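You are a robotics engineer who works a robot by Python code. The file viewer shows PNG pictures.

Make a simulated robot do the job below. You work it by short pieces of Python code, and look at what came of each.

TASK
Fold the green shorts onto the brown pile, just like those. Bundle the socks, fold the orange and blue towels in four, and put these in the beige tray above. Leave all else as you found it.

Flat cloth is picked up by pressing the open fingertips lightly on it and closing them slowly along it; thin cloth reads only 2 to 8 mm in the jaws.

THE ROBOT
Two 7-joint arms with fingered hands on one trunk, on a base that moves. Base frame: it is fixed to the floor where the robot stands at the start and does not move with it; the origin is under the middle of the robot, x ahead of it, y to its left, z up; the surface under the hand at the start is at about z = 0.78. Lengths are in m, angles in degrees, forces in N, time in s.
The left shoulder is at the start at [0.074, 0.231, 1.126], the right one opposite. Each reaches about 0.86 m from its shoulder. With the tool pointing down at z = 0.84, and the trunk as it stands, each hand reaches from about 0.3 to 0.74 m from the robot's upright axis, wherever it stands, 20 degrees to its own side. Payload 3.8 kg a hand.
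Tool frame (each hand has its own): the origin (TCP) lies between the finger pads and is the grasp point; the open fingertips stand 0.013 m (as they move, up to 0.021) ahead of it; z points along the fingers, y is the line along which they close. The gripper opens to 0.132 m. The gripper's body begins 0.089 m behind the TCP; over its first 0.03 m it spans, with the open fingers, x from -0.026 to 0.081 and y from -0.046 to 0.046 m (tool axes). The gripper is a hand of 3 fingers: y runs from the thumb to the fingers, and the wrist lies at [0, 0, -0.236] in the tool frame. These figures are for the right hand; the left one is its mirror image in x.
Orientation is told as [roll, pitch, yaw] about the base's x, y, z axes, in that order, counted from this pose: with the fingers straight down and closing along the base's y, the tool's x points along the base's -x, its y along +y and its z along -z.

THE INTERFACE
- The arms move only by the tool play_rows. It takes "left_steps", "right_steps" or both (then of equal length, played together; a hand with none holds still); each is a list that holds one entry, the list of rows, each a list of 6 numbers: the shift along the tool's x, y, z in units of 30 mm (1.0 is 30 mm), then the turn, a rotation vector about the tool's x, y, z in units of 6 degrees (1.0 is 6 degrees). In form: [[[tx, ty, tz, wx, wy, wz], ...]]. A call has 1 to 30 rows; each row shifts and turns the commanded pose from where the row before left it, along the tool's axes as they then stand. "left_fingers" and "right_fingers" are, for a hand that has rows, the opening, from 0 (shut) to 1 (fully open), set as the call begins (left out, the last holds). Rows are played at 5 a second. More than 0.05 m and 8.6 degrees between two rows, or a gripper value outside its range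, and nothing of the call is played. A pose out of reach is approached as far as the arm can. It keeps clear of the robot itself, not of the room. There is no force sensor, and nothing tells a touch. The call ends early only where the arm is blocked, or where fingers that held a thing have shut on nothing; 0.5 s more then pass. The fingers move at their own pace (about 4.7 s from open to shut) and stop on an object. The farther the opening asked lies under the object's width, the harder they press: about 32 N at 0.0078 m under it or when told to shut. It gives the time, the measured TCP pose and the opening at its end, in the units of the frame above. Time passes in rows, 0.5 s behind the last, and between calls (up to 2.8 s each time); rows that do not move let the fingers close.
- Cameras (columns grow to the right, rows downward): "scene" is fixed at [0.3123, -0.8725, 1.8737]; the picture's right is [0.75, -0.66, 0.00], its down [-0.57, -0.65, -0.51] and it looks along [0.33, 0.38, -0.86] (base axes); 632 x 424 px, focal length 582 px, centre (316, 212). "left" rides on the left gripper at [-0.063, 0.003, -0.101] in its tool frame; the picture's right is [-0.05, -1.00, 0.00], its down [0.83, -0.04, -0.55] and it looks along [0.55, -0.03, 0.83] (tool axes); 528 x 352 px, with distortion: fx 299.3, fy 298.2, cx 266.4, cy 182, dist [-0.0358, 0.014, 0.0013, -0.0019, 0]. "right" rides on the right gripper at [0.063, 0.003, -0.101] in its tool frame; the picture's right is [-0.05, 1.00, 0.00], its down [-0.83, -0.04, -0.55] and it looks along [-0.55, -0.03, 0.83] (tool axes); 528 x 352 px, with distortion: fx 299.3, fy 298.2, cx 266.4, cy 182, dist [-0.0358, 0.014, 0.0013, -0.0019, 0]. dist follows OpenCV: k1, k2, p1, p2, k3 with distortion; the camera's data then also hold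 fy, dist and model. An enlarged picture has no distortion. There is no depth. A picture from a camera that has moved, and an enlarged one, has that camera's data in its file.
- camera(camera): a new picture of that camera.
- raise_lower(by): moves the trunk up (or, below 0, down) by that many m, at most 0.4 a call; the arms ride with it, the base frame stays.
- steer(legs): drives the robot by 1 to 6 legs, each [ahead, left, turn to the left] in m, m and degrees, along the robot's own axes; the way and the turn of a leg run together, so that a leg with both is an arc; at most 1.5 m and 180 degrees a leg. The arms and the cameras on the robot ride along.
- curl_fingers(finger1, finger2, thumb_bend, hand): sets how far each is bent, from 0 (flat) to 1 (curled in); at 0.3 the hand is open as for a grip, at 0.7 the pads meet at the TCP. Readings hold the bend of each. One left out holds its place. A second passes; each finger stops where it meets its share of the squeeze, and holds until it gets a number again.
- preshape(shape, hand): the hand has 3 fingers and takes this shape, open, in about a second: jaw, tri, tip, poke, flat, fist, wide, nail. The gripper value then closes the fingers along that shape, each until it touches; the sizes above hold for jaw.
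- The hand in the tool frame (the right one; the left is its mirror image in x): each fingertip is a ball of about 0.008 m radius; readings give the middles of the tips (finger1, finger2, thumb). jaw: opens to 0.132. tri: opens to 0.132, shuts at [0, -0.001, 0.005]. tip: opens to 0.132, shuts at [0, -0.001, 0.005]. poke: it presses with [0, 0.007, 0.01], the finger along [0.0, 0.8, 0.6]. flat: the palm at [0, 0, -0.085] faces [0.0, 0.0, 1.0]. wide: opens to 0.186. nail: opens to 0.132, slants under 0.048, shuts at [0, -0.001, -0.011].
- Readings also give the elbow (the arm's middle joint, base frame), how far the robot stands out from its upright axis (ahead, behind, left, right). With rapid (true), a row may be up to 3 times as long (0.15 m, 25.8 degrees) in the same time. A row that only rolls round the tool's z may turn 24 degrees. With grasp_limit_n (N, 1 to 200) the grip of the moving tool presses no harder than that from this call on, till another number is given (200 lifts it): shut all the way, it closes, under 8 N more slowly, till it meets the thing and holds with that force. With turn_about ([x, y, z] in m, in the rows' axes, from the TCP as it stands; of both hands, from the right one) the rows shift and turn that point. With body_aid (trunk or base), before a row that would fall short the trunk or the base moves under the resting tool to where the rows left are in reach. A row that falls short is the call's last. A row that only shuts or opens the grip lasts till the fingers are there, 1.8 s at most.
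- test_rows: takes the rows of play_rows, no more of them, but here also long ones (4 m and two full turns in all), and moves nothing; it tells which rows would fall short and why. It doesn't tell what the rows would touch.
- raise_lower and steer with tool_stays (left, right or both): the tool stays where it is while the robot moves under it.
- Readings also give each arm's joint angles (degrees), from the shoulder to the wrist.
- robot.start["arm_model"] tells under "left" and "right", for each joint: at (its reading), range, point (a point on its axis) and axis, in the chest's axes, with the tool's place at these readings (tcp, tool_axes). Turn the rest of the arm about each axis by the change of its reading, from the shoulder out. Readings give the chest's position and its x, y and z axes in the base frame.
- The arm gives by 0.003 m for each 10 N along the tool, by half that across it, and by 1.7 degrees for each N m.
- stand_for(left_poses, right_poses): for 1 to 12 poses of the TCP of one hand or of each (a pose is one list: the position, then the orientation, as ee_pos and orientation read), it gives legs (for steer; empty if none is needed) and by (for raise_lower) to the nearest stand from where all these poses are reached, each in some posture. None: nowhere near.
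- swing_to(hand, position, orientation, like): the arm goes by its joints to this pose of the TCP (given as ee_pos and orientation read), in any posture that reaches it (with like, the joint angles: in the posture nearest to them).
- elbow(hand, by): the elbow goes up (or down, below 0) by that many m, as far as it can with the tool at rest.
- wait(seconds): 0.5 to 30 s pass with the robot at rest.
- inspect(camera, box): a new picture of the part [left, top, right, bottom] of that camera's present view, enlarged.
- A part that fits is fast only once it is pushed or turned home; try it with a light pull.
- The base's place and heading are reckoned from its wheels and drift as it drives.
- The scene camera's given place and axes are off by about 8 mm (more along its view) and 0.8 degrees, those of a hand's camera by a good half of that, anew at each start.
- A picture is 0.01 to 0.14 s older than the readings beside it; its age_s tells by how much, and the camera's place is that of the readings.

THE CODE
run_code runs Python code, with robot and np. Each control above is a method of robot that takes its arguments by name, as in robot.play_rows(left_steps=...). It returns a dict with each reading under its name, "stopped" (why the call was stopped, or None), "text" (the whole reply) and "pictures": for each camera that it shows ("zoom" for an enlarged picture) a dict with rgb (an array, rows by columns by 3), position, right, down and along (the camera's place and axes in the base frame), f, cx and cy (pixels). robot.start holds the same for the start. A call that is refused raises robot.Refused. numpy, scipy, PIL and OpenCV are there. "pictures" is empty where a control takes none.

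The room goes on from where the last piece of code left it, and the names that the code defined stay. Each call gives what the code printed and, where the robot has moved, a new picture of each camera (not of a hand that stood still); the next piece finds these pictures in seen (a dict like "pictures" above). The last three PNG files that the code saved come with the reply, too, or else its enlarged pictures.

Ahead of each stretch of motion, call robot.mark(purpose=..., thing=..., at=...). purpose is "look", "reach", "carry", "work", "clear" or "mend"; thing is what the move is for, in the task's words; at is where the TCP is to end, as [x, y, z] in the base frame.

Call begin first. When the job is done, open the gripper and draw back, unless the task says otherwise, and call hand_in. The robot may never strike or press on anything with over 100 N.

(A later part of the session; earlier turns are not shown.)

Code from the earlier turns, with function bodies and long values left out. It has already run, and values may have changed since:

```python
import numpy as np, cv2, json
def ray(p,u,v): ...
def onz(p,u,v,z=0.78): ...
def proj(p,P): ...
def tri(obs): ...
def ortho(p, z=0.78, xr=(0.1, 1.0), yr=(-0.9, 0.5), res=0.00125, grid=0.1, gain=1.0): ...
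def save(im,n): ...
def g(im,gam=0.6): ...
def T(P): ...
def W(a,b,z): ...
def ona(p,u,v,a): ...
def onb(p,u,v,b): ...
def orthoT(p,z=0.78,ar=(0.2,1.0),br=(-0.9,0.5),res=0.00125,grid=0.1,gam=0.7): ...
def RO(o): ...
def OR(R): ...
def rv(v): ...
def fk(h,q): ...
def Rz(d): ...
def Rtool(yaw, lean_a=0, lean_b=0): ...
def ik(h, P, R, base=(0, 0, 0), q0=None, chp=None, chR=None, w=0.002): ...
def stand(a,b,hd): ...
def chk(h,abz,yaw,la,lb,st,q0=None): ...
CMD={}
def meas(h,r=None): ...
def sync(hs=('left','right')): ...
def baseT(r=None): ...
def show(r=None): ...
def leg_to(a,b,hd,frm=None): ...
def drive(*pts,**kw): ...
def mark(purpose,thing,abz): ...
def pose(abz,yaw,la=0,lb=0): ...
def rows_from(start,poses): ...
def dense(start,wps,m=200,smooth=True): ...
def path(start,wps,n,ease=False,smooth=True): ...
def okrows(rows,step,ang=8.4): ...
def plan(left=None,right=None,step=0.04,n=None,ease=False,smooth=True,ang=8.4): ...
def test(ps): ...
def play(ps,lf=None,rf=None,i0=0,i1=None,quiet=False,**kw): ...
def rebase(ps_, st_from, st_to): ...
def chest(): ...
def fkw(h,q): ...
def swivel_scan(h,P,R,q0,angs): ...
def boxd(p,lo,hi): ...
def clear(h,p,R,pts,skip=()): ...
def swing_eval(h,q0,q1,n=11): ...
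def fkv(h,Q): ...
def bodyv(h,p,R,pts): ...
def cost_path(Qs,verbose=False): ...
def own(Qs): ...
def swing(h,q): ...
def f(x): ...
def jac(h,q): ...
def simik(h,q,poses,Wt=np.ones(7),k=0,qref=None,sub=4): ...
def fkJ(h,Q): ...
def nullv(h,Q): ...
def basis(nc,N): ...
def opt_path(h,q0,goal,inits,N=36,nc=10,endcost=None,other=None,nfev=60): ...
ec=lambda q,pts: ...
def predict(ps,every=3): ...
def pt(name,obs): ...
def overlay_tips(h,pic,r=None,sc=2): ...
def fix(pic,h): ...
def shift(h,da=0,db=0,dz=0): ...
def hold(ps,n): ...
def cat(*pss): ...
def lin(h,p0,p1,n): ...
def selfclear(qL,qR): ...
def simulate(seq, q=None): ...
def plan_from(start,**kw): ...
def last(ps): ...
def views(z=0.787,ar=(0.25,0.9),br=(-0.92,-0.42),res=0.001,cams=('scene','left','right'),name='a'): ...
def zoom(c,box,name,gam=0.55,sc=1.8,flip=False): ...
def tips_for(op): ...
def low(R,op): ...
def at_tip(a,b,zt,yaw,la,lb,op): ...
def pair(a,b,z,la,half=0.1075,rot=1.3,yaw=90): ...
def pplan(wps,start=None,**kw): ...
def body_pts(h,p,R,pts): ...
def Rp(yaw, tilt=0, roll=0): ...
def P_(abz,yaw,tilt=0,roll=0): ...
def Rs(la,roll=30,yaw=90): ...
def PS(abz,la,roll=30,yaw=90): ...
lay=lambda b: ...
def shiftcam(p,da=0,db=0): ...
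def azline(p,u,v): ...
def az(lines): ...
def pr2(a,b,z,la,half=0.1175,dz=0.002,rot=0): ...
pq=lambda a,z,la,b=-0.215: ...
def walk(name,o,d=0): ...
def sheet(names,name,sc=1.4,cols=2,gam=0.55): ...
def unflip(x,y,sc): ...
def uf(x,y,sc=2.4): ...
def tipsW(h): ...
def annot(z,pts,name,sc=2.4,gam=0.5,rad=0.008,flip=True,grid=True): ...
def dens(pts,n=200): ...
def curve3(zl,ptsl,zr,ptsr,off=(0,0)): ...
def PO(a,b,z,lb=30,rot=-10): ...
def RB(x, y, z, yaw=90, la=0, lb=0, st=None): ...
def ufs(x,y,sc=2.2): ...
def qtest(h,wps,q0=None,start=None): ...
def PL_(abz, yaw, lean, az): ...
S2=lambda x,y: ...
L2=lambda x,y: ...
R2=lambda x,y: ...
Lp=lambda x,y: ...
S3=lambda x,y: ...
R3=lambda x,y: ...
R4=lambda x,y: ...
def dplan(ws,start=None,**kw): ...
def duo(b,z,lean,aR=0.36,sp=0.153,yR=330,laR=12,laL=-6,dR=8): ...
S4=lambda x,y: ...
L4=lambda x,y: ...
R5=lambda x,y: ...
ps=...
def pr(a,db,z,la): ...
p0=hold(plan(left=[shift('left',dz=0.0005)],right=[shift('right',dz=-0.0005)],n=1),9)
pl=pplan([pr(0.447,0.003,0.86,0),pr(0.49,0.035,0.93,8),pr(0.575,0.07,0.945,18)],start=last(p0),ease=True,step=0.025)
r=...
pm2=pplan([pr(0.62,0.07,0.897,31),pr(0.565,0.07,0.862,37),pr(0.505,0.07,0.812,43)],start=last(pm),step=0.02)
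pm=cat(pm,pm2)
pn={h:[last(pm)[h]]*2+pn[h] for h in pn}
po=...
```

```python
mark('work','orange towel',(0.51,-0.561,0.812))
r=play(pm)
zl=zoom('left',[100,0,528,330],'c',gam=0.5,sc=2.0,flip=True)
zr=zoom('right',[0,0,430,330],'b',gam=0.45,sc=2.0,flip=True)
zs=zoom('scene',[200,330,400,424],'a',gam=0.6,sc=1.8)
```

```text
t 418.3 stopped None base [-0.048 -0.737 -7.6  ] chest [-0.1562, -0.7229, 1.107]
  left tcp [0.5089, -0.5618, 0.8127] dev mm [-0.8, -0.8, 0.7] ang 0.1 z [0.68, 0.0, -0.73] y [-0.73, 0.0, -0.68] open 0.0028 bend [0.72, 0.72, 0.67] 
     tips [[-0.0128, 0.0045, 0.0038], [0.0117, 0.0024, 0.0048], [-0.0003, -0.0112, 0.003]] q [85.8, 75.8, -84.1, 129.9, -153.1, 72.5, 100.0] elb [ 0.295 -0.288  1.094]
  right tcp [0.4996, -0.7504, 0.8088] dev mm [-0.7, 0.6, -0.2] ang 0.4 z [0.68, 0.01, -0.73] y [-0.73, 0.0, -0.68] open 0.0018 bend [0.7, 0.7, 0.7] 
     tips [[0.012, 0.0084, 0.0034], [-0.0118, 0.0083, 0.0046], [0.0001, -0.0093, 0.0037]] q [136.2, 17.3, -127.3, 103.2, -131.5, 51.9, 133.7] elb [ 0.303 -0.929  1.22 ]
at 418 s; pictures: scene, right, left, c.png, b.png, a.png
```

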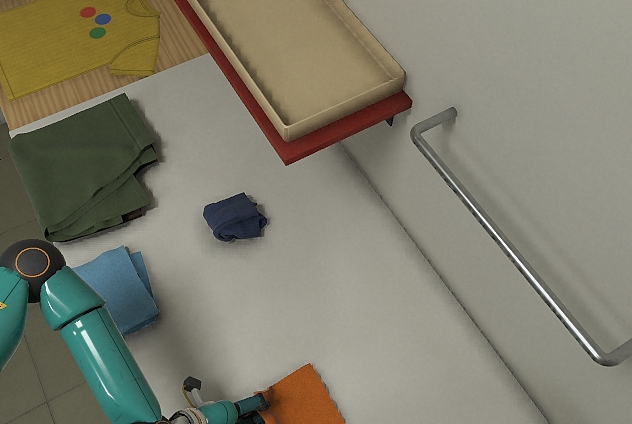

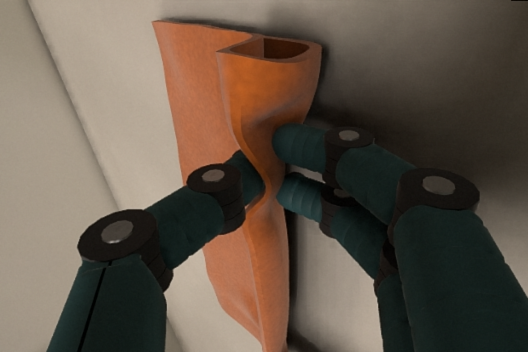

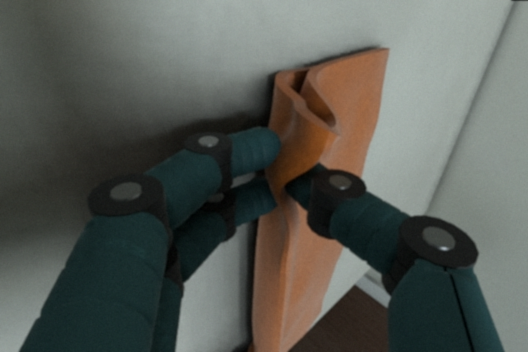

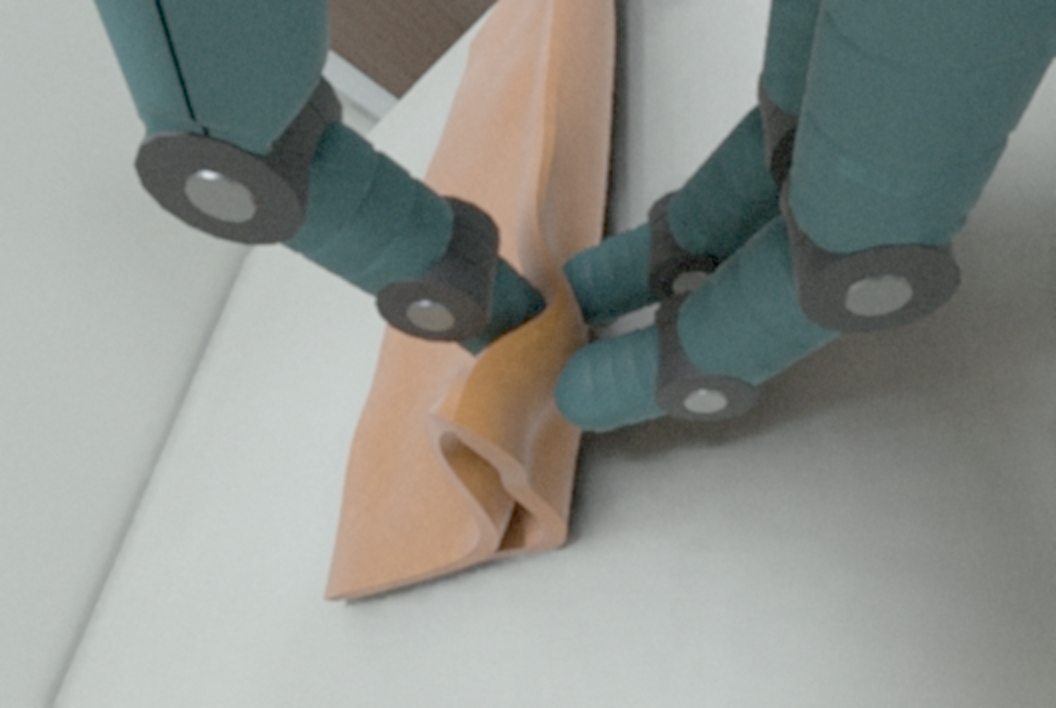

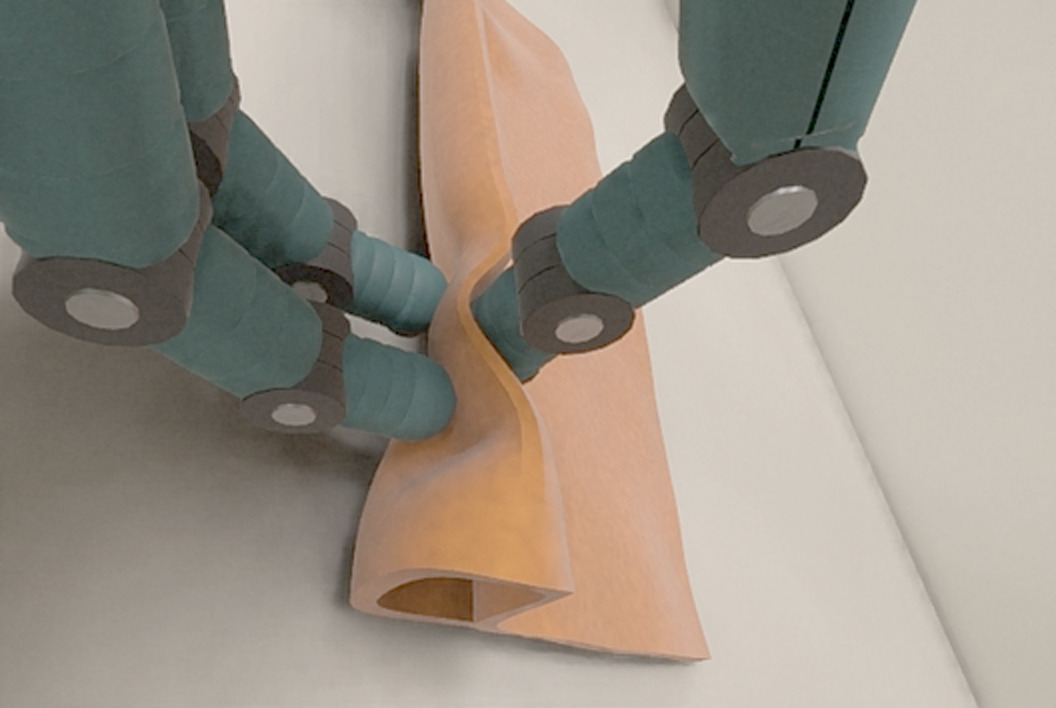

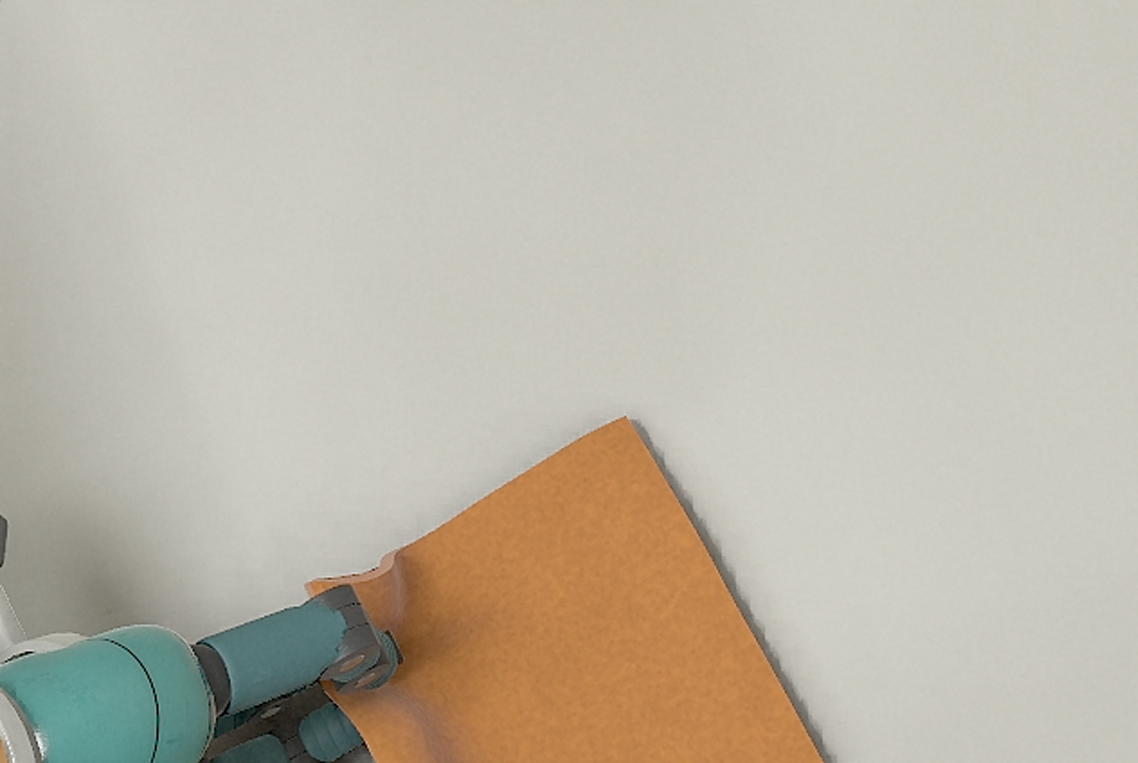

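```python
import inspect as _i
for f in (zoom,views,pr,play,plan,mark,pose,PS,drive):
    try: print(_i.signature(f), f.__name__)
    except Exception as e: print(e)
pr_=robot.camera(camera='right')['pictures']['right']; pl_=robot.camera(camera='left')['pictures']['left']; ps_=robot.camera(camera='scene')['pictures']['scene']
from PIL import Image
Image.fromarray(np.hstack([pl_['rgb'],pr_['rgb']])).resize((2112,704),Image.LANCZOS).save('both.png')
Image.fromarray(ps_['rgb']).resize((1264,848),Image.LANCZOS).save('sc.png')
```

```text
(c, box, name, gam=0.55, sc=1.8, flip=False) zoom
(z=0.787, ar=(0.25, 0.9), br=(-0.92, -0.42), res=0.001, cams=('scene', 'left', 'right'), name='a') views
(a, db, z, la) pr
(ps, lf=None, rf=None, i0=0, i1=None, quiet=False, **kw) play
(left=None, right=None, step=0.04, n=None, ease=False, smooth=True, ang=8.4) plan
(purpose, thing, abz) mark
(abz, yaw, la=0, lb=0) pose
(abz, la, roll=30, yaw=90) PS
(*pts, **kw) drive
at 418 s; pictures: sc.png
```

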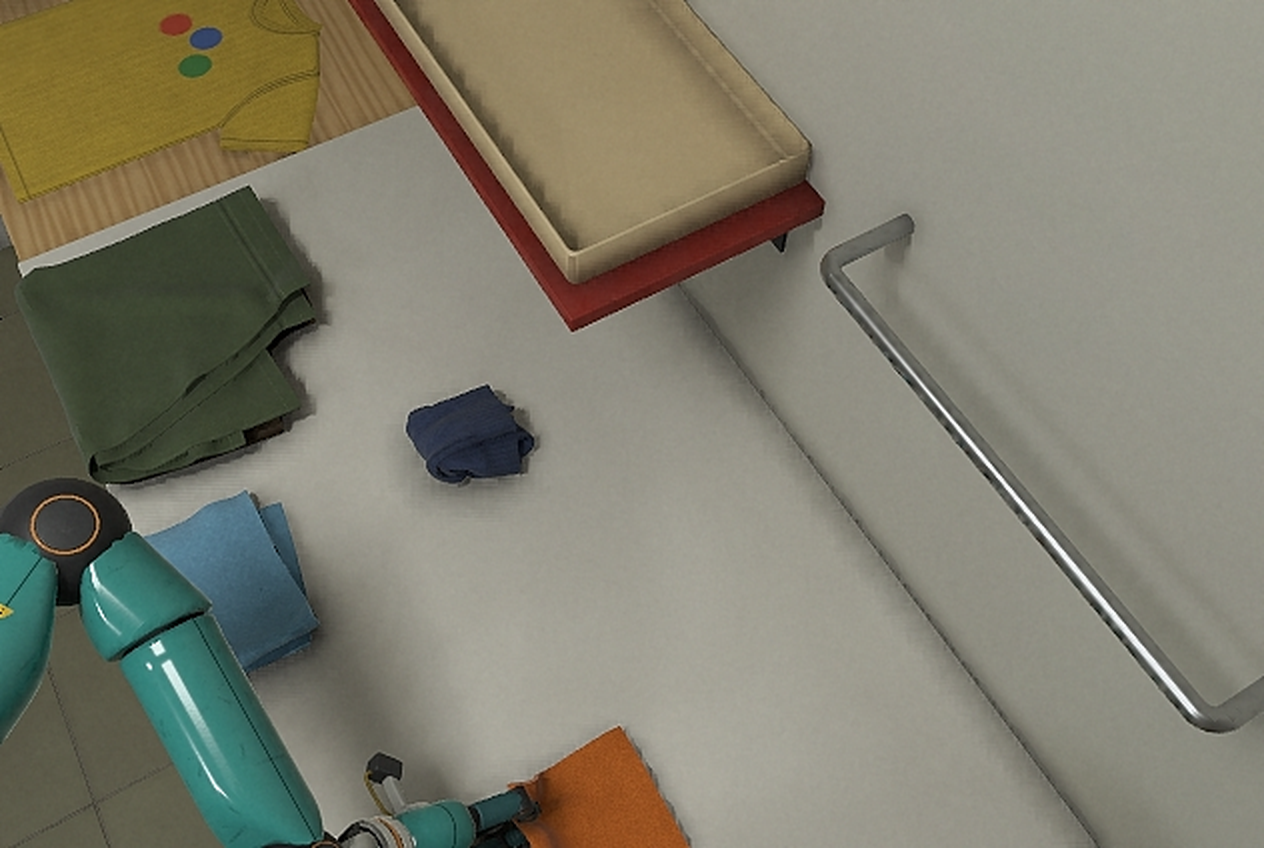

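```python
Image.fromarray(np.vstack([pl_['rgb'],pr_['rgb']])).resize((1056,1408),Image.LANCZOS).save('both2.png')
```

```text
at 418 s; pictures: both2.png
```

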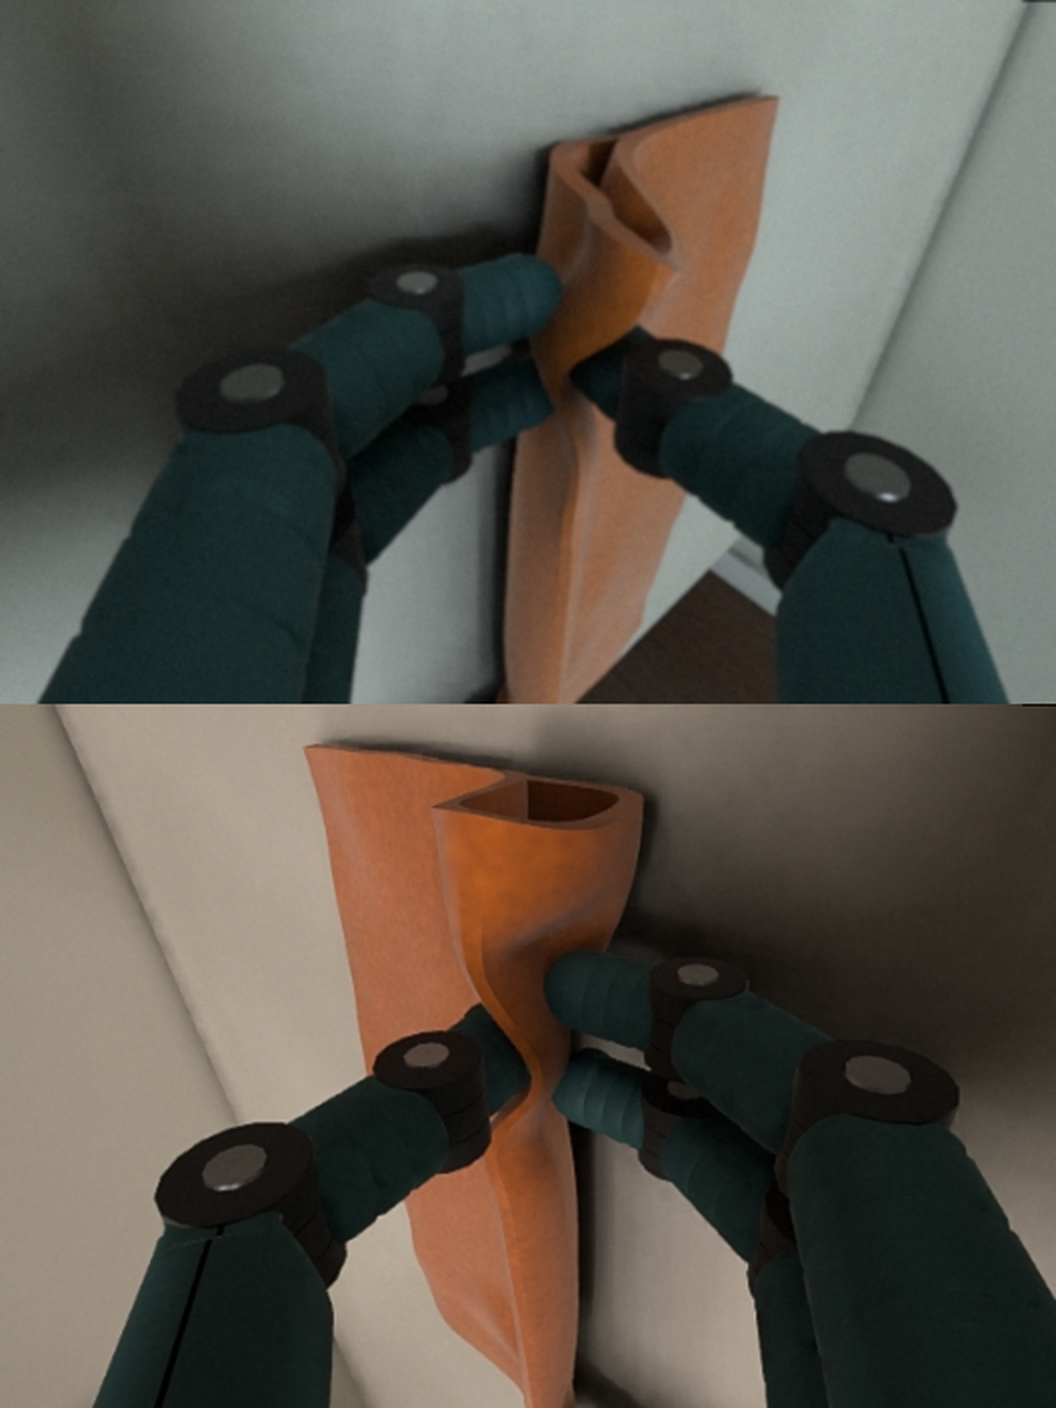

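```python
zr=robot.inspect(camera='right',box=[140,5,340,85])['pictures']['zoom']
zl=robot.inspect(camera='left',box=[255,30,405,150])['pictures']['zoom']
def G(x,gam=0.6): return (255*(x/255.)**gam).astype(np.uint8)
im=Image.fromarray(G(zr['rgb'])); im.resize((1400,int(1400*im.height/im.width)),Image.LANCZOS).save('zr.png')
im=Image.fromarray(G(zl['rgb'])); im.resize((1200,int(1200*im.height/im.width)),Image.LANCZOS).save('zl.png')
```

```text
at 418 s; pictures: zr.png, zl.png
```

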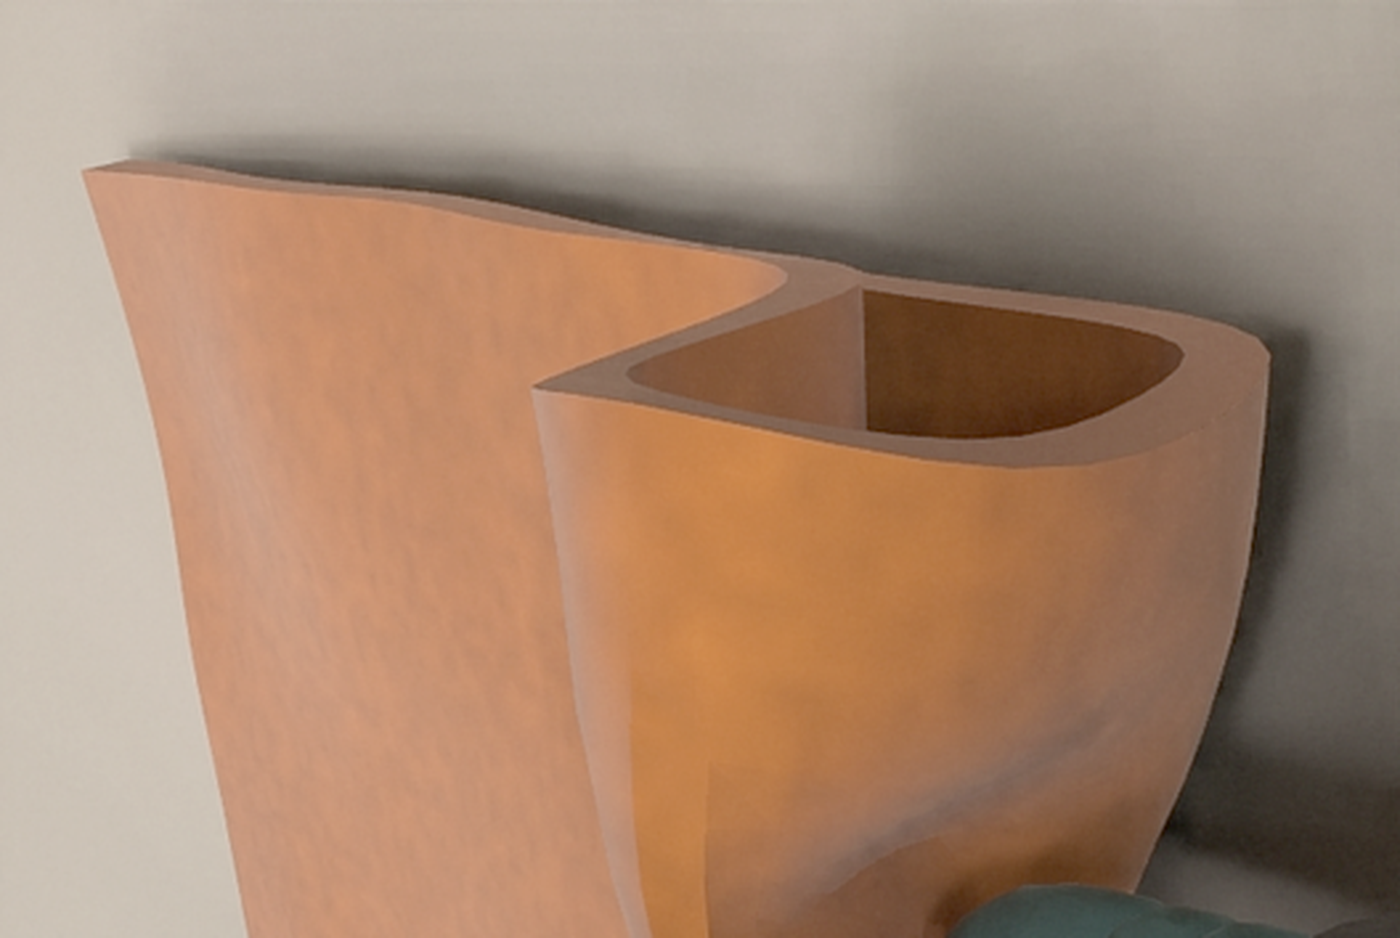

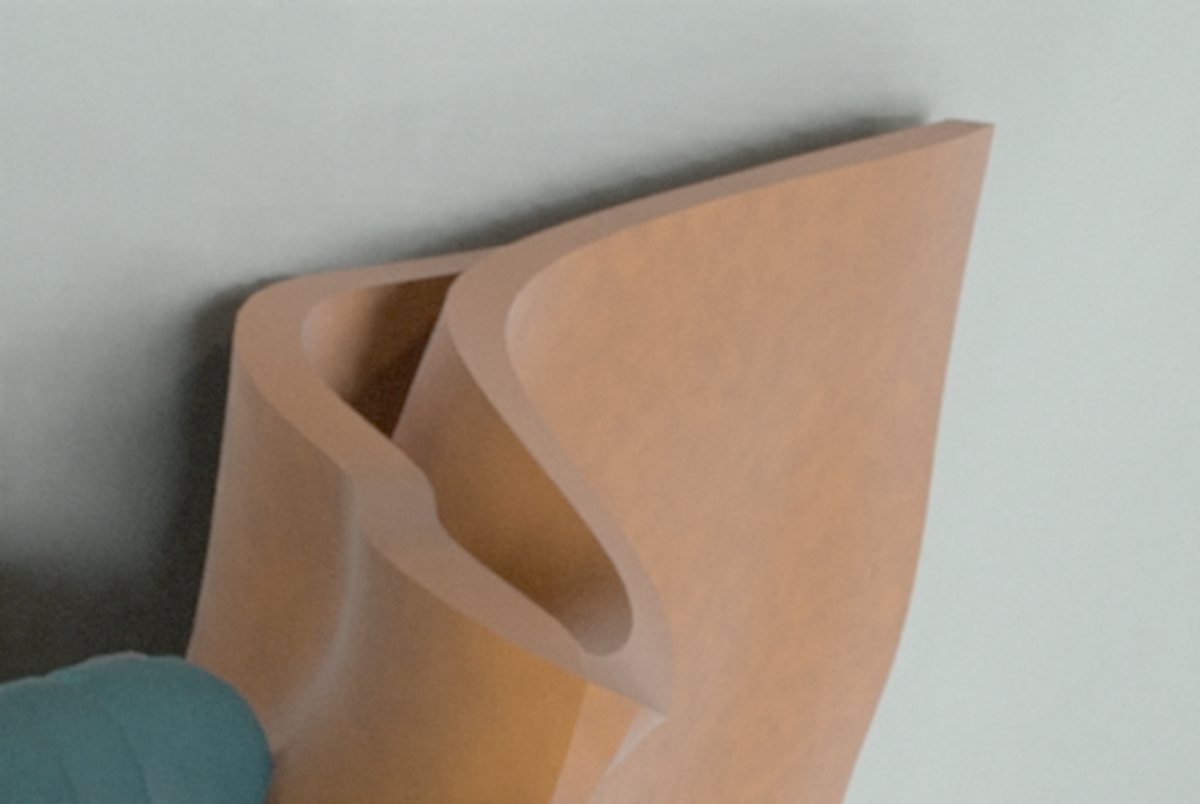

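```python
PR=fix(pr_,'right'); PL=fix(pl_,'left')
def rz(x,y): return 140+x/7,5+y/7
def lz(x,y): return 255+x/8,30+y/8
print('R far corner',onz(PR,*rz(83,170),0.787)); 
print('R near bend bottom',onz(PR,*rz(1200,318),0.781))
for bb in (-0.80,-0.81):
    print(bb,[np.round(onb(PR,*rz(*p),bb),3) for p in [(83,170),(790,270),(860,275),(1270,350),(1050,465),(535,388)]])
print('L far corner',onz(PL,*lz(993,125),0.787)); 
print('L near bend bottom',onz(PL,*lz(300,275),0.781))
for bb in (-0.52,-0.53):
    print(bb,[np.round(onb(PL,*lz(*p),bb),3) for p in [(993,125),(540,270),(450,310),(236,320),(360,520),(665,715)]])
show()
for k,v in pn.items(): print(k,len(v))
```

```text
R far corner [ 0.448 -0.897  0.787]
R near bend bottom [ 0.342 -0.873  0.781]
-0.8 [array([ 0.402, -0.893,  0.811]), array([ 0.334, -0.88 ,  0.818]), array([ 0.33 , -0.879,  0.818]), array([ 0.309, -0.875,  0.822]), array([ 0.306, -0.874,  0.837]), array([ 0.326, -0.878,  0.838])]
-0.81 [array([ 0.306, -0.885,  0.861]), array([ 0.287, -0.881,  0.863]), array([ 0.286, -0.881,  0.863]), array([ 0.279, -0.879,  0.864]), array([ 0.278, -0.879,  0.868]), array([ 0.284, -0.88 ,  0.869])]
L far corner [ 0.512 -0.634  0.787]
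L near bend bottom [ 0.442 -0.626  0.781]
-0.52 [array([ 0.479, -0.623,  0.805]), array([ 0.419, -0.611,  0.817]), array([ 0.41 , -0.609,  0.82 ]), array([ 0.401, -0.608,  0.817]), array([ 0.386, -0.605,  0.837]), array([ 0.38 , -0.604,  0.852])]
-0.53 [array([ 0.545, -0.646,  0.769]), array([ 0.457, -0.629,  0.787]), array([ 0.443, -0.626,  0.791]), array([ 0.43 , -0.624,  0.787]), array([ 0.409, -0.619,  0.816]), array([ 0.401, -0.618,  0.838])]
t 418.3 stopped None base [-0.048 -0.737 -7.6  ] chest [-0.1562, -0.7229, 1.107]
  left tcp [0.5089, -0.5618, 0.8127] dev mm [-0.8, -0.8, 0.7] ang 0.1 z [0.68, 0.0, -0.73] y [-0.73, 0.0, -0.68] open 0.0028 bend [0.72, 0.72, 0.67] 
     tips [[-0.0128, 0.0045, 0.0038], [0.0117, 0.0024, 0.0048], [-0.0003, -0.0112, 0.003]] q [85.8, 75.8, -84.1, 129.9, -153.1, 72.5, 100.0] elb [ 0.295 -0.288  1.094]
  right tcp [0.4996, -0.7504, 0.8088] dev mm [-0.7, 0.6, -0.2] ang 0.4 z [0.68, 0.01, -0.73] y [-0.73, 0.0, -0.68] open 0.0018 bend [0.7, 0.7, 0.7] 
     tips [[0.012, 0.0084, 0.0034], [-0.0118, 0.0083, 0.0046], [0.0001, -0.0093, 0.0037]] q [136.2, 17.3, -127.3, 103.2, -131.5, 51.9, 133.7] elb [ 0.303 -0.929  1.22 ]
left 8
right 8
at 418 s; pictures: none, as the robot has not moved
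```

```python
print('R far corner',T(onz(PR,*rz(83,170),0.787)),'near',T(onz(PR,*rz(1200,318),0.781)))
for bb in (-0.795,-0.79):
    print(bb,[np.round(T(onb(PR,*rz(*p),bb)),3).tolist() for p in [(83,170),(790,270),(860,275),(1270,350),(1050,465),(535,388)]])
print('L far corner',T(onz(PL,*lz(993,125),0.787)),'near',T(onz(PL,*lz(300,275),0.781)))
for bb in (-0.525,-0.53):
    print(bb,[np.round(T(onb(PL,*lz(*p),bb)),3).tolist() for p in [(993,125),(540,270),(450,310),(236,320),(360,520),(665,715)]])
print(T(PR['position']),T(PL['position']))
for h in ('left','right'):
    for p in pn[h]: print(h,np.round(T(p[0]),3) if isinstance(p,(tuple,list)) else p)
```

```text
R far corner [ 0.611 -0.795  0.787] near [ 0.502 -0.791  0.781]
-0.795 [[0.613, -0.795, 0.786], [0.518, -0.795, 0.796], [0.514, -0.795, 0.796], [0.484, -0.795, 0.801], [0.48, -0.795, 0.821], [0.508, -0.795, 0.822]]
-0.79 [[0.661, -0.79, 0.761], [0.541, -0.79, 0.774], [0.536, -0.79, 0.773], [0.498, -0.79, 0.78], [0.493, -0.79, 0.806], [0.528, -0.79, 0.807]]
L far corner [ 0.624 -0.525  0.787] near [ 0.553 -0.53   0.781]
-0.525 [[0.624, -0.525, 0.787], [0.548, -0.525, 0.802], [0.536, -0.525, 0.806], [0.525, -0.525, 0.802], [0.507, -0.525, 0.826], [0.5, -0.525, 0.845]]
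-0.53 [[0.658, -0.53, 0.769], [0.569, -0.53, 0.787], [0.555, -0.53, 0.791], [0.541, -0.53, 0.787], [0.519, -0.53, 0.816], [0.511, -0.53, 0.838]]
[ 0.431 -0.814  0.881] [ 0.438 -0.498  0.883]
left [ 0.51  -0.561  0.812]
left [ 0.51  -0.561  0.812]
left [ 0.506 -0.561  0.817]
left [ 0.502 -0.561  0.821]
left [ 0.497 -0.561  0.825]
left [ 0.493 -0.561  0.828]
left [ 0.488 -0.561  0.832]
left [ 0.483 -0.561  0.835]
right [ 0.5   -0.751  0.809]
right [ 0.5   -0.751  0.809]
right [ 0.497 -0.751  0.814]
right [ 0.492 -0.751  0.818]
right [ 0.488 -0.751  0.822]
right [ 0.483 -0.751  0.825]
right [ 0.479 -0.751  0.829]
right [ 0.473 -0.751  0.832]
at 418 s; pictures: none, as the robot has not moved
```

```python
L0=T(CMD['left'][0]); R0=T(CMD['right'][0]); print(L0,R0)
pd=plan(left=[PS((0.467,L0[1],0.812),43,0)],right=[PS((0.455,R0[1],0.809),43,0)],step=0.012,ease=True)
print({k:len(v) for k,v in pd.items()})
simulate([('rows',pd)]); print(test(pd))
```

```text
[ 0.51  -0.561  0.812] [ 0.5   -0.751  0.809]
Traceback (most recent call last):
  File "code180", line 3, in <module>
    pd=plan(left=[PS((0.467,L0[1],0.812),43,0)],right=[PS((0.455,R0[1],0.809),43,0)],step=0.012,ease=True)
  File "code10", line 29, in plan
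    ps={h:path(CMD[h],w,k,ease,smooth) for h,w in hs.items()}
          ~~~~^^^^^^^^^^^^^^^^^^^^^^^^
  File "code10", line 20, in path
    Tt,f,sl=dense(start,wps,smooth=smooth); u=np.arange(1,n+1)/n
            ~~~~~^^^^^^^^^^^^^^^^^^^^^^^^^
  File "code10", line 12, in dense
    Ps=np.array([start[0]]+[w[0] for w in wps]); Rs=Rot.from_matrix([start[1]]+[w[1] for w in wps])
                                                    ~~~~~~~~~~~~~~~^^^^^^^^^^^^^^^^^^^^^^^^^^^^^^^^
ValueError: setting an array element with a sequence. The requested array has an inhomogeneous shape after 2 dimensions. The detected shape was (2, 3) + inhomogeneous part.
at 418 s; pictures: none, as the robot has not moved
```

```python
import types,dis
def names(c):
    s=set(i.argval for i in dis.get_instructions(c) if i.opname=='LOAD_GLOBAL')
    for k in c.co_consts:
        if isinstance(k,types.CodeType): s|=names(k)
    return s
used={}
for n_,o_ in list(globals().items()):
    if isinstance(o_,types.FunctionType) and o_.__code__.co_filename.startswith('code'):
        for g_ in names(o_.__code__): used.setdefault(g_,[]).append(n_)
for g_ in ('R0','L0','f','G','PR','PL','pd','im','zr','zl','rz','lz','pr_','pl_','ps_','k','v','h','p','bb','e','names','used'):
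    print(g_,used.get(g_))
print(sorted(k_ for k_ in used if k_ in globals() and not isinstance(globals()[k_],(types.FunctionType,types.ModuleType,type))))
dis.dis(Rtool)
```

```text
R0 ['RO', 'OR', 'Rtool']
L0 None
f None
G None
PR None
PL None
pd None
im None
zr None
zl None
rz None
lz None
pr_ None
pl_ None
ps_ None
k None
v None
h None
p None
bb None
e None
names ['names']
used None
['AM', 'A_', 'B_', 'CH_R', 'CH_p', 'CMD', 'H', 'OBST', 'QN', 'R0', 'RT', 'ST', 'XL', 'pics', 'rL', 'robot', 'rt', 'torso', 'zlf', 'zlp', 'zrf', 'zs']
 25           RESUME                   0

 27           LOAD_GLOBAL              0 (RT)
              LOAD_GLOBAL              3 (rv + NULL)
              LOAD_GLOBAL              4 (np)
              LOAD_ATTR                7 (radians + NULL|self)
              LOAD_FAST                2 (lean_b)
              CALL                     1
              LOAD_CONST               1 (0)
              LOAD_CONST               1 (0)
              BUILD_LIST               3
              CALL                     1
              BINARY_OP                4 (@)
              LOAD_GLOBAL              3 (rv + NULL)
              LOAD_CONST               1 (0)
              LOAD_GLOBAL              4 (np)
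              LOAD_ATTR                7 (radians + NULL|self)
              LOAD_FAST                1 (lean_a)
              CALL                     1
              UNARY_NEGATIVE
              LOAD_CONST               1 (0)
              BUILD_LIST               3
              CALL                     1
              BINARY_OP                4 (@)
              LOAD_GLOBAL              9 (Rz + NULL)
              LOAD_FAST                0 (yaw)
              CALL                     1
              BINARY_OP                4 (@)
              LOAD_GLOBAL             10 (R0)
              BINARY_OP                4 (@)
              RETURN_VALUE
at 418 s; pictures: none, as the robot has not moved
```

```python
R0=np.diag([-1.,1,-1])
cl=T(CMD['left'][0]); cr=T(CMD['right'][0])
print(np.abs(PS(cl,43,0)[1]-CMD['left'][1]).max(), np.abs(PS(cr,43,0)[1]-CMD['right'][1]).max())
pd=plan(left=[PS((0.467,cl[1],0.812),43,0)],right=[PS((0.455,cr[1],0.809),43,0)],step=0.012,ease=True)
print({k:len(v) for k,v in pd.items()})
simulate([('rows',pd)]); print(test(pd))
```

```text
4.440892098500626e-16 4.440892098500626e-16
{'left': 5, 'right': 5}
rows left 5 q [  84.   77.  -85.  138. -157.   78.  104.] err 0.000 lim [85. 70. 62.  6.  7. 37. 68.] {'shelf': 0.352, 'rail': 0.353, 'wall': 0.409, 'table': 0.019, 'lwall': 1.349, 'shelf2': 0.649} elb [ 0.289 -0.281  1.09 ]
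rows right 5 q [ 137.   17. -126.  111. -133.   58.  140.] err 0.000 lim [33. 40. 20. 33. 31. 57. 32.] {'shelf': 0.514, 'rail': 0.363, 'wall': 0.419, 'table': 0.016, 'lwall': 1.821, 'shelf2': 1.05} elb [ 0.301 -0.924  1.226]
   self (0.086, [0.184, 0.068]) hand dist max 0.190
5 rows: every row is in reach
left fingertips at the last pose, as now bent (base frame): [[0.353, -0.628, 0.807], [0.349, -0.652, 0.807], [0.362, -0.642, 0.818]]
right fingertips at the last pose, as now bent (base frame): [[0.297, -0.835, 0.801], [0.302, -0.812, 0.801], [0.312, -0.826, 0.813]]
None
at 418 s; pictures: scene
```

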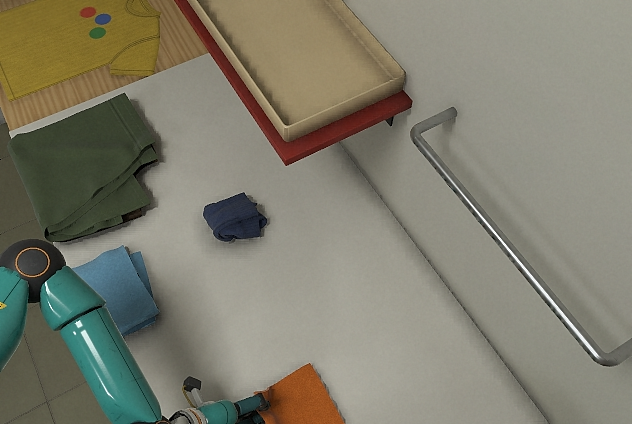

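```python
mark('work','orange towel',(0.46,-0.656,0.81))
play(pd)
```

```text
t 419.8 stopped None base [-0.048 -0.737 -7.6  ] chest [-0.1561, -0.7228, 1.1068]
  left tcp [0.4667, -0.5614, 0.8122] dev mm [-0.3, -0.4, 0.2] ang 0.1 z [0.68, 0.0, -0.73] y [-0.73, 0.0, -0.68] open 0.0028 bend [0.72, 0.72, 0.67] 
     tips [[-0.0128, 0.0045, 0.0038], [0.0117, 0.0024, 0.0048], [-0.0003, -0.0112, 0.003]] q [84.4, 76.8, -85.7, 137.8, -156.6, 78.0, 104.4] elb [ 0.289 -0.282  1.091]
  right tcp [0.4547, -0.7509, 0.8094] dev mm [-0.3, 0.1, 0.4] ang 0.4 z [0.68, 0.01, -0.73] y [-0.73, 0.0, -0.68] open 0.0018 bend [0.7, 0.7, 0.7] 
     tips [[0.012, 0.0084, 0.0034], [-0.0118, 0.0083, 0.0046], [0.0001, -0.0093, 0.0037]] q [137.4, 17.1, -125.8, 111.8, -133.6, 58.2, 139.9] elb [ 0.301 -0.926  1.226]
at 420 s; pictures: scene, right, left
```

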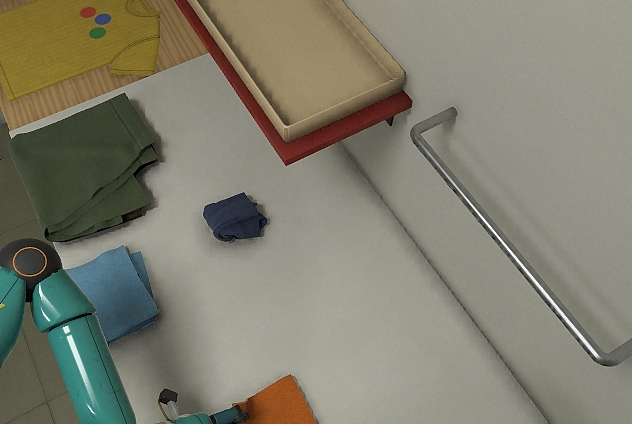

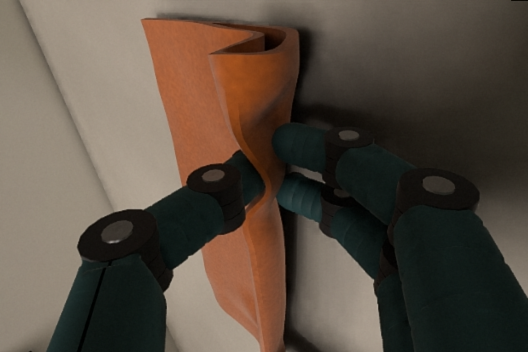

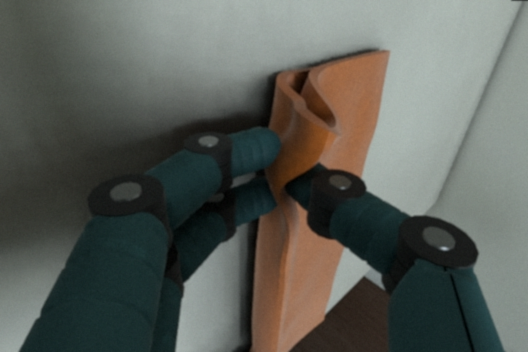

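```python
zr_=robot.inspect(camera='right',box=[125,5,325,85])['pictures']['zoom']
zl_=robot.inspect(camera='left',box=[255,30,405,150])['pictures']['zoom']
im=Image.fromarray(G(zr_['rgb'])); im.resize((1400,int(1400*im.height/im.width)),Image.LANCZOS).save('zr.png')
im=Image.fromarray(G(zl_['rgb'])); im.resize((1000,int(1000*im.height/im.width)),Image.LANCZOS).save('zl.png')
cl=T(CMD['left'][0]); cr=T(CMD['right'][0])
pn=plan(left=[PS(cl+[-0.018,0,0.022],41,0)],right=[PS(cr+[-0.022,0,0.022],41,0)],n=6)
pn=cat(hold({h:[CMD[h]] for h in CMD},2),pn) if False else pn
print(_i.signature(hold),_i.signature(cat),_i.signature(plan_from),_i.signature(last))
simulate([('rows',pn)])
```

```text
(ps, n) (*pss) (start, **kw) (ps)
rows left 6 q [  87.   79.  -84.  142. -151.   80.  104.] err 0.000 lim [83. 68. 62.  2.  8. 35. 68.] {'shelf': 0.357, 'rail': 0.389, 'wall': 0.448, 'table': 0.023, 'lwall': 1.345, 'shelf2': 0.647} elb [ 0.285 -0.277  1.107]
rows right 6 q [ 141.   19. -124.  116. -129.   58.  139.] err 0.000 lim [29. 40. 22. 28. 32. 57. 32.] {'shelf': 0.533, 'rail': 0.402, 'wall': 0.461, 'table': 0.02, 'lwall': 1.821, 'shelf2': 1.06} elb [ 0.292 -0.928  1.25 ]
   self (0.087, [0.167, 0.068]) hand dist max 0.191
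at 420 s; pictures: zr.png, zl.png
```

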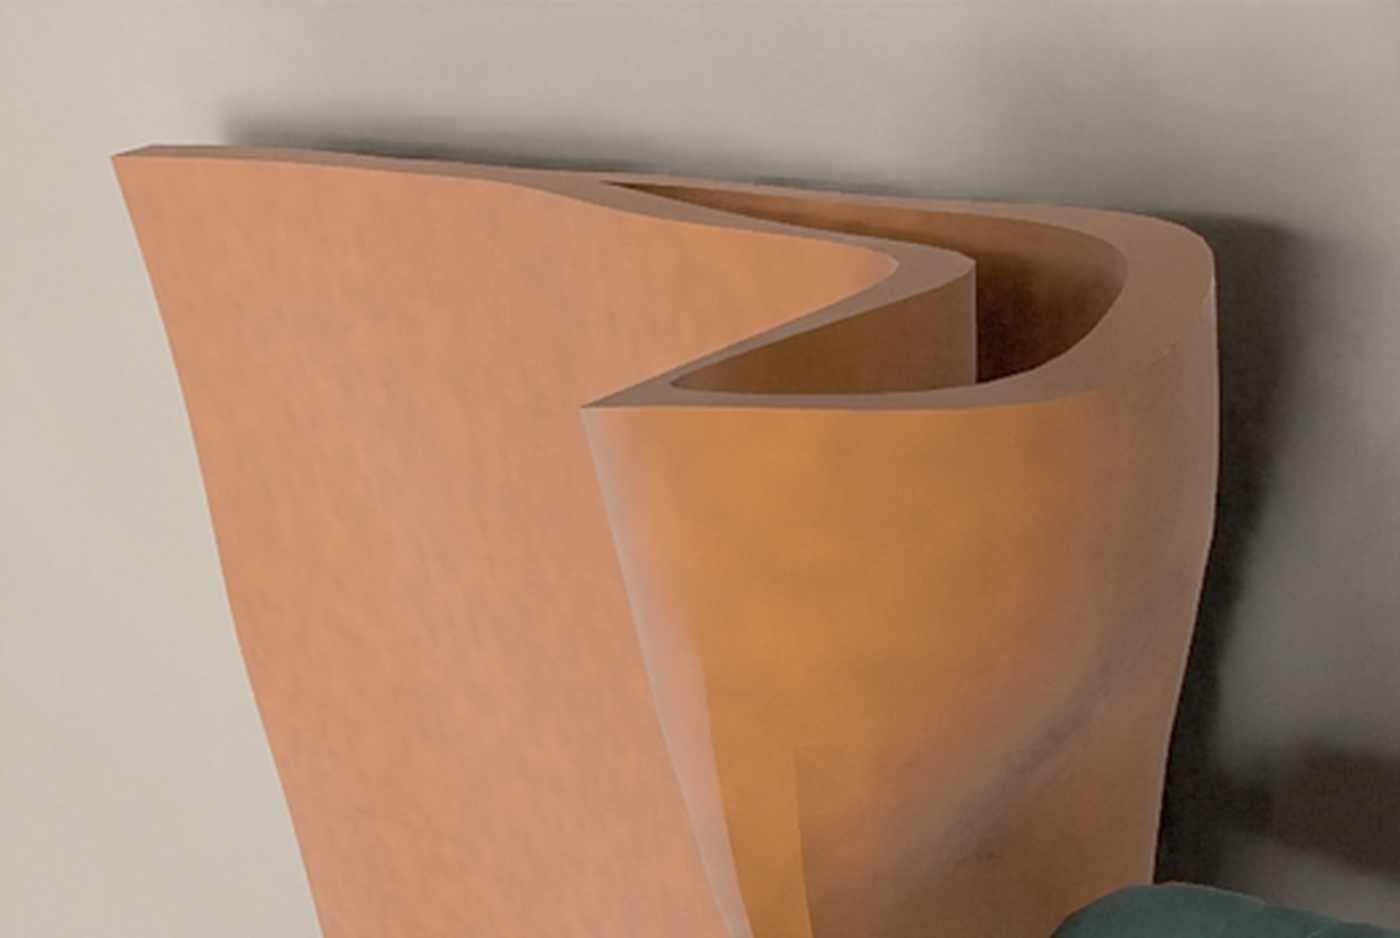

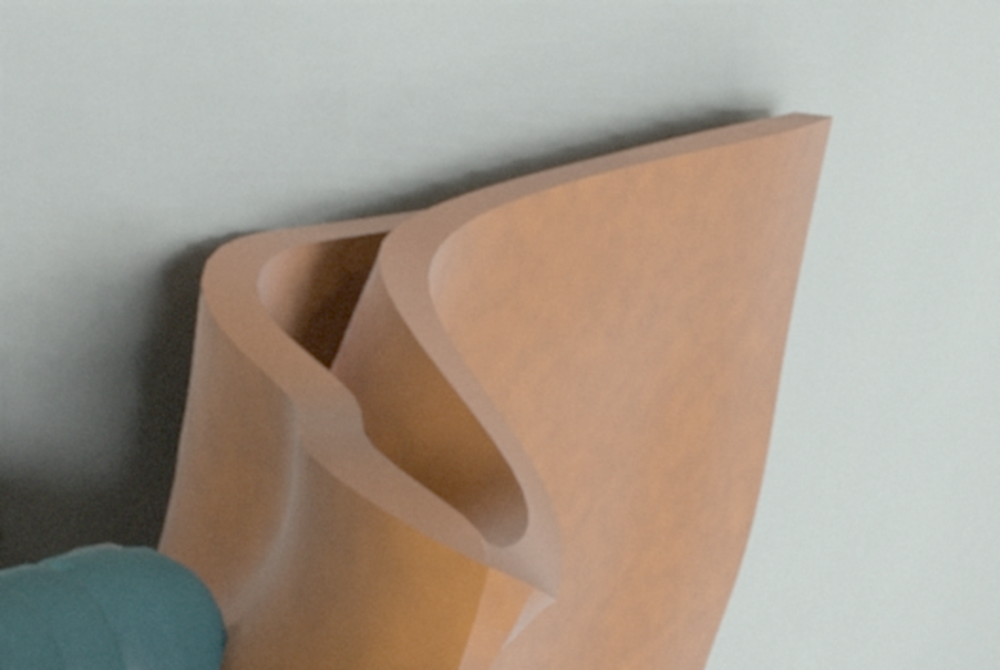

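```python
pn=plan(left=[PS(cl+[-0.020,0,0.024],37,0)],right=[PS(cr+[-0.024,0,0.024],39,0)],n=7)
po=plan_from(last(pn),left=[PS((0.445,-0.565,0.89),25,0),pose((0.49,-0.66,0.94),180)],right=[PS((0.42,-0.77,0.89),28,0),PS((0.42,-0.95,0.97),15,0)],step=0.03)
print({k:len(v) for k,v in po.items()})
simulate([('rows',pn),('rows',po)]); test(cat(pn,po))
```

```text
{'left': 20, 'right': 20}
rows left 7 q [  89.   80.  -83.  141. -144.   78.  101.] err 0.000 lim [81. 67. 62.  3.  9. 37. 68.] {'shelf': 0.357, 'rail': 0.388, 'wall': 0.448, 'table': 0.022, 'lwall': 1.345, 'shelf2': 0.647} elb [ 0.285 -0.277  1.116]
rows right 7 q [ 142.   20. -123.  116. -126.   56.  137.] err 0.000 lim [28. 40. 22. 28. 32. 57. 33.] {'shelf': 0.532, 'rail': 0.401, 'wall': 0.461, 'table': 0.019, 'lwall': 1.821, 'shelf2': 1.06} elb [ 0.291 -0.932  1.255]
   self (0.087, [0.174, 0.068]) hand dist max 0.191
rows left 20 q [109.  60. -72.  97. -82.  93. 160.] err 0.000 lim [61. 63. 67.  4. 35. 22. 12.] {'shelf': 0.296, 'rail': 0.312, 'wall': 0.39, 'table': 0.072, 'lwall': 1.344, 'shelf2': 0.648} elb [ 0.359 -0.392  1.158]
rows right 20 q [ 154.   66. -125.  118.  -74.   55.   62.] err 0.000 lim [16. 45. 22. 25. 42. 60. 39.] {'shelf': 0.528, 'rail': 0.392, 'wall': 0.462, 'table': 0.054, 'lwall': 1.824, 'shelf2': 1.061} elb [ 0.181 -1.157  1.321]
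   self (0.092, [0.159, 0.075]) hand dist max 0.300
27 rows: every row is in reach
left fingertips at the last pose, as now bent (base frame): [[0.342, -0.743, 0.937], [0.365, -0.747, 0.937], [0.356, -0.73, 0.938]]
right fingertips at the last pose, as now bent (base frame): [[0.221, -1.023, 0.964], [0.226, -1.0, 0.963], [0.24, -1.015, 0.968]]
at 420 s; pictures: scene
```

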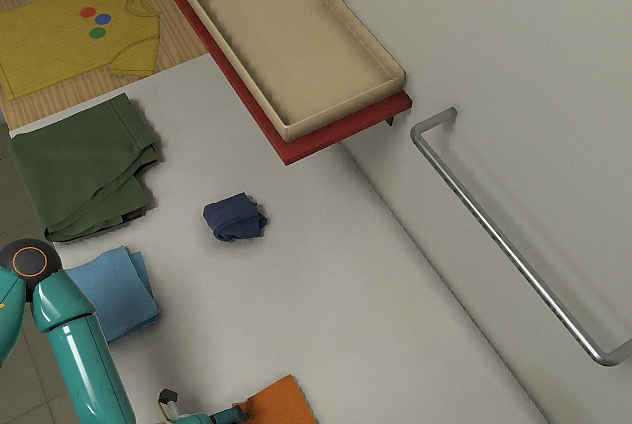

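```python
po=plan_from(last(pn),left=[PS((0.445,-0.565,0.89),25,0),pose((0.49,-0.66,0.94),180)],right=[PS((0.425,-0.78,0.885),32,0),PS((0.44,-0.94,0.93),28,0)],step=0.03)
simulate([('rows',pn),('rows',po)])
mark('clear','orange towel',(0.447,-0.561,0.836))
play(pn,lf=0.045,rf=0.045,quiet=True)
mark('reach','orange towel',(0.52,-0.66,0.797))
play(po,lf=0.06,rf=0.07)
```

```text
rows left 7 q [  89.   80.  -83.  141. -144.   78.  101.] err 0.000 lim [81. 67. 62.  3.  9. 37. 68.] {'shelf': 0.357, 'rail': 0.388, 'wall': 0.448, 'table': 0.022, 'lwall': 1.345, 'shelf2': 0.647} elb [ 0.285 -0.277  1.116]
rows right 7 q [ 142.   20. -123.  116. -126.   56.  137.] err 0.000 lim [28. 40. 22. 28. 32. 57. 33.] {'shelf': 0.532, 'rail': 0.401, 'wall': 0.461, 'table': 0.019, 'lwall': 1.821, 'shelf2': 1.06} elb [ 0.291 -0.932  1.255]
   self (0.087, [0.174, 0.068]) hand dist max 0.191
rows left 20 q [109.  60. -72.  97. -82.  93. 160.] err 0.000 lim [61. 63. 67.  4. 35. 22. 12.] {'shelf': 0.296, 'rail': 0.312, 'wall': 0.39, 'table': 0.072, 'lwall': 1.344, 'shelf2': 0.648} elb [ 0.359 -0.392  1.158]
rows right 20 q [ 157.   58. -138.  126. -103.   39.   91.] err 0.000 lim [13. 45.  9. 18. 41. 60. 38.] {'shelf': 0.532, 'rail': 0.394, 'wall': 0.456, 'table': 0.052, 'lwall': 1.825, 'shelf2': 1.063} elb [ 0.196 -1.121  1.336]
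   self (0.095, [0.159, 0.075]) hand dist max 0.285
t 426.2 stopped None base [-0.048 -0.737 -7.6  ] chest [-0.1562, -0.7227, 1.1063]
  left tcp [0.4885, -0.6605, 0.9407] dev mm [-1.5, -0.5, 0.7] ang 0.4 z [-0.0, -0.0, -1.0] y [-0.01, -1.0, 0.0] open 0.0598 bend [0.52, 0.52, 0.52] 
     tips [[-0.0127, 0.0375, 0.0054], [0.0124, 0.0378, 0.0055], [0.0, -0.0389, 0.0034]] q [109.7, 59.8, -71.7, 97.1, -82.1, 92.5, 159.6] elb [ 0.359 -0.391  1.159]
  right tcp [0.4394, -0.9408, 0.93] dev mm [-0.6, -0.8, -0.0] ang 0.2 z [0.47, 0.0, -0.88] y [-0.88, 0.0, -0.47] open 0.0689 bend [0.49, 0.49, 0.49] 
     tips [[0.0116, 0.0437, 0.0039], [-0.0115, 0.0414, 0.0052], [0.0004, -0.0447, 0.0033]] q [144.4, 66.1, -121.1, 126.3, -105.5, 51.4, 86.7] elb [ 0.201 -1.167  1.287]
at 426 s; pictures: scene, right, left
```

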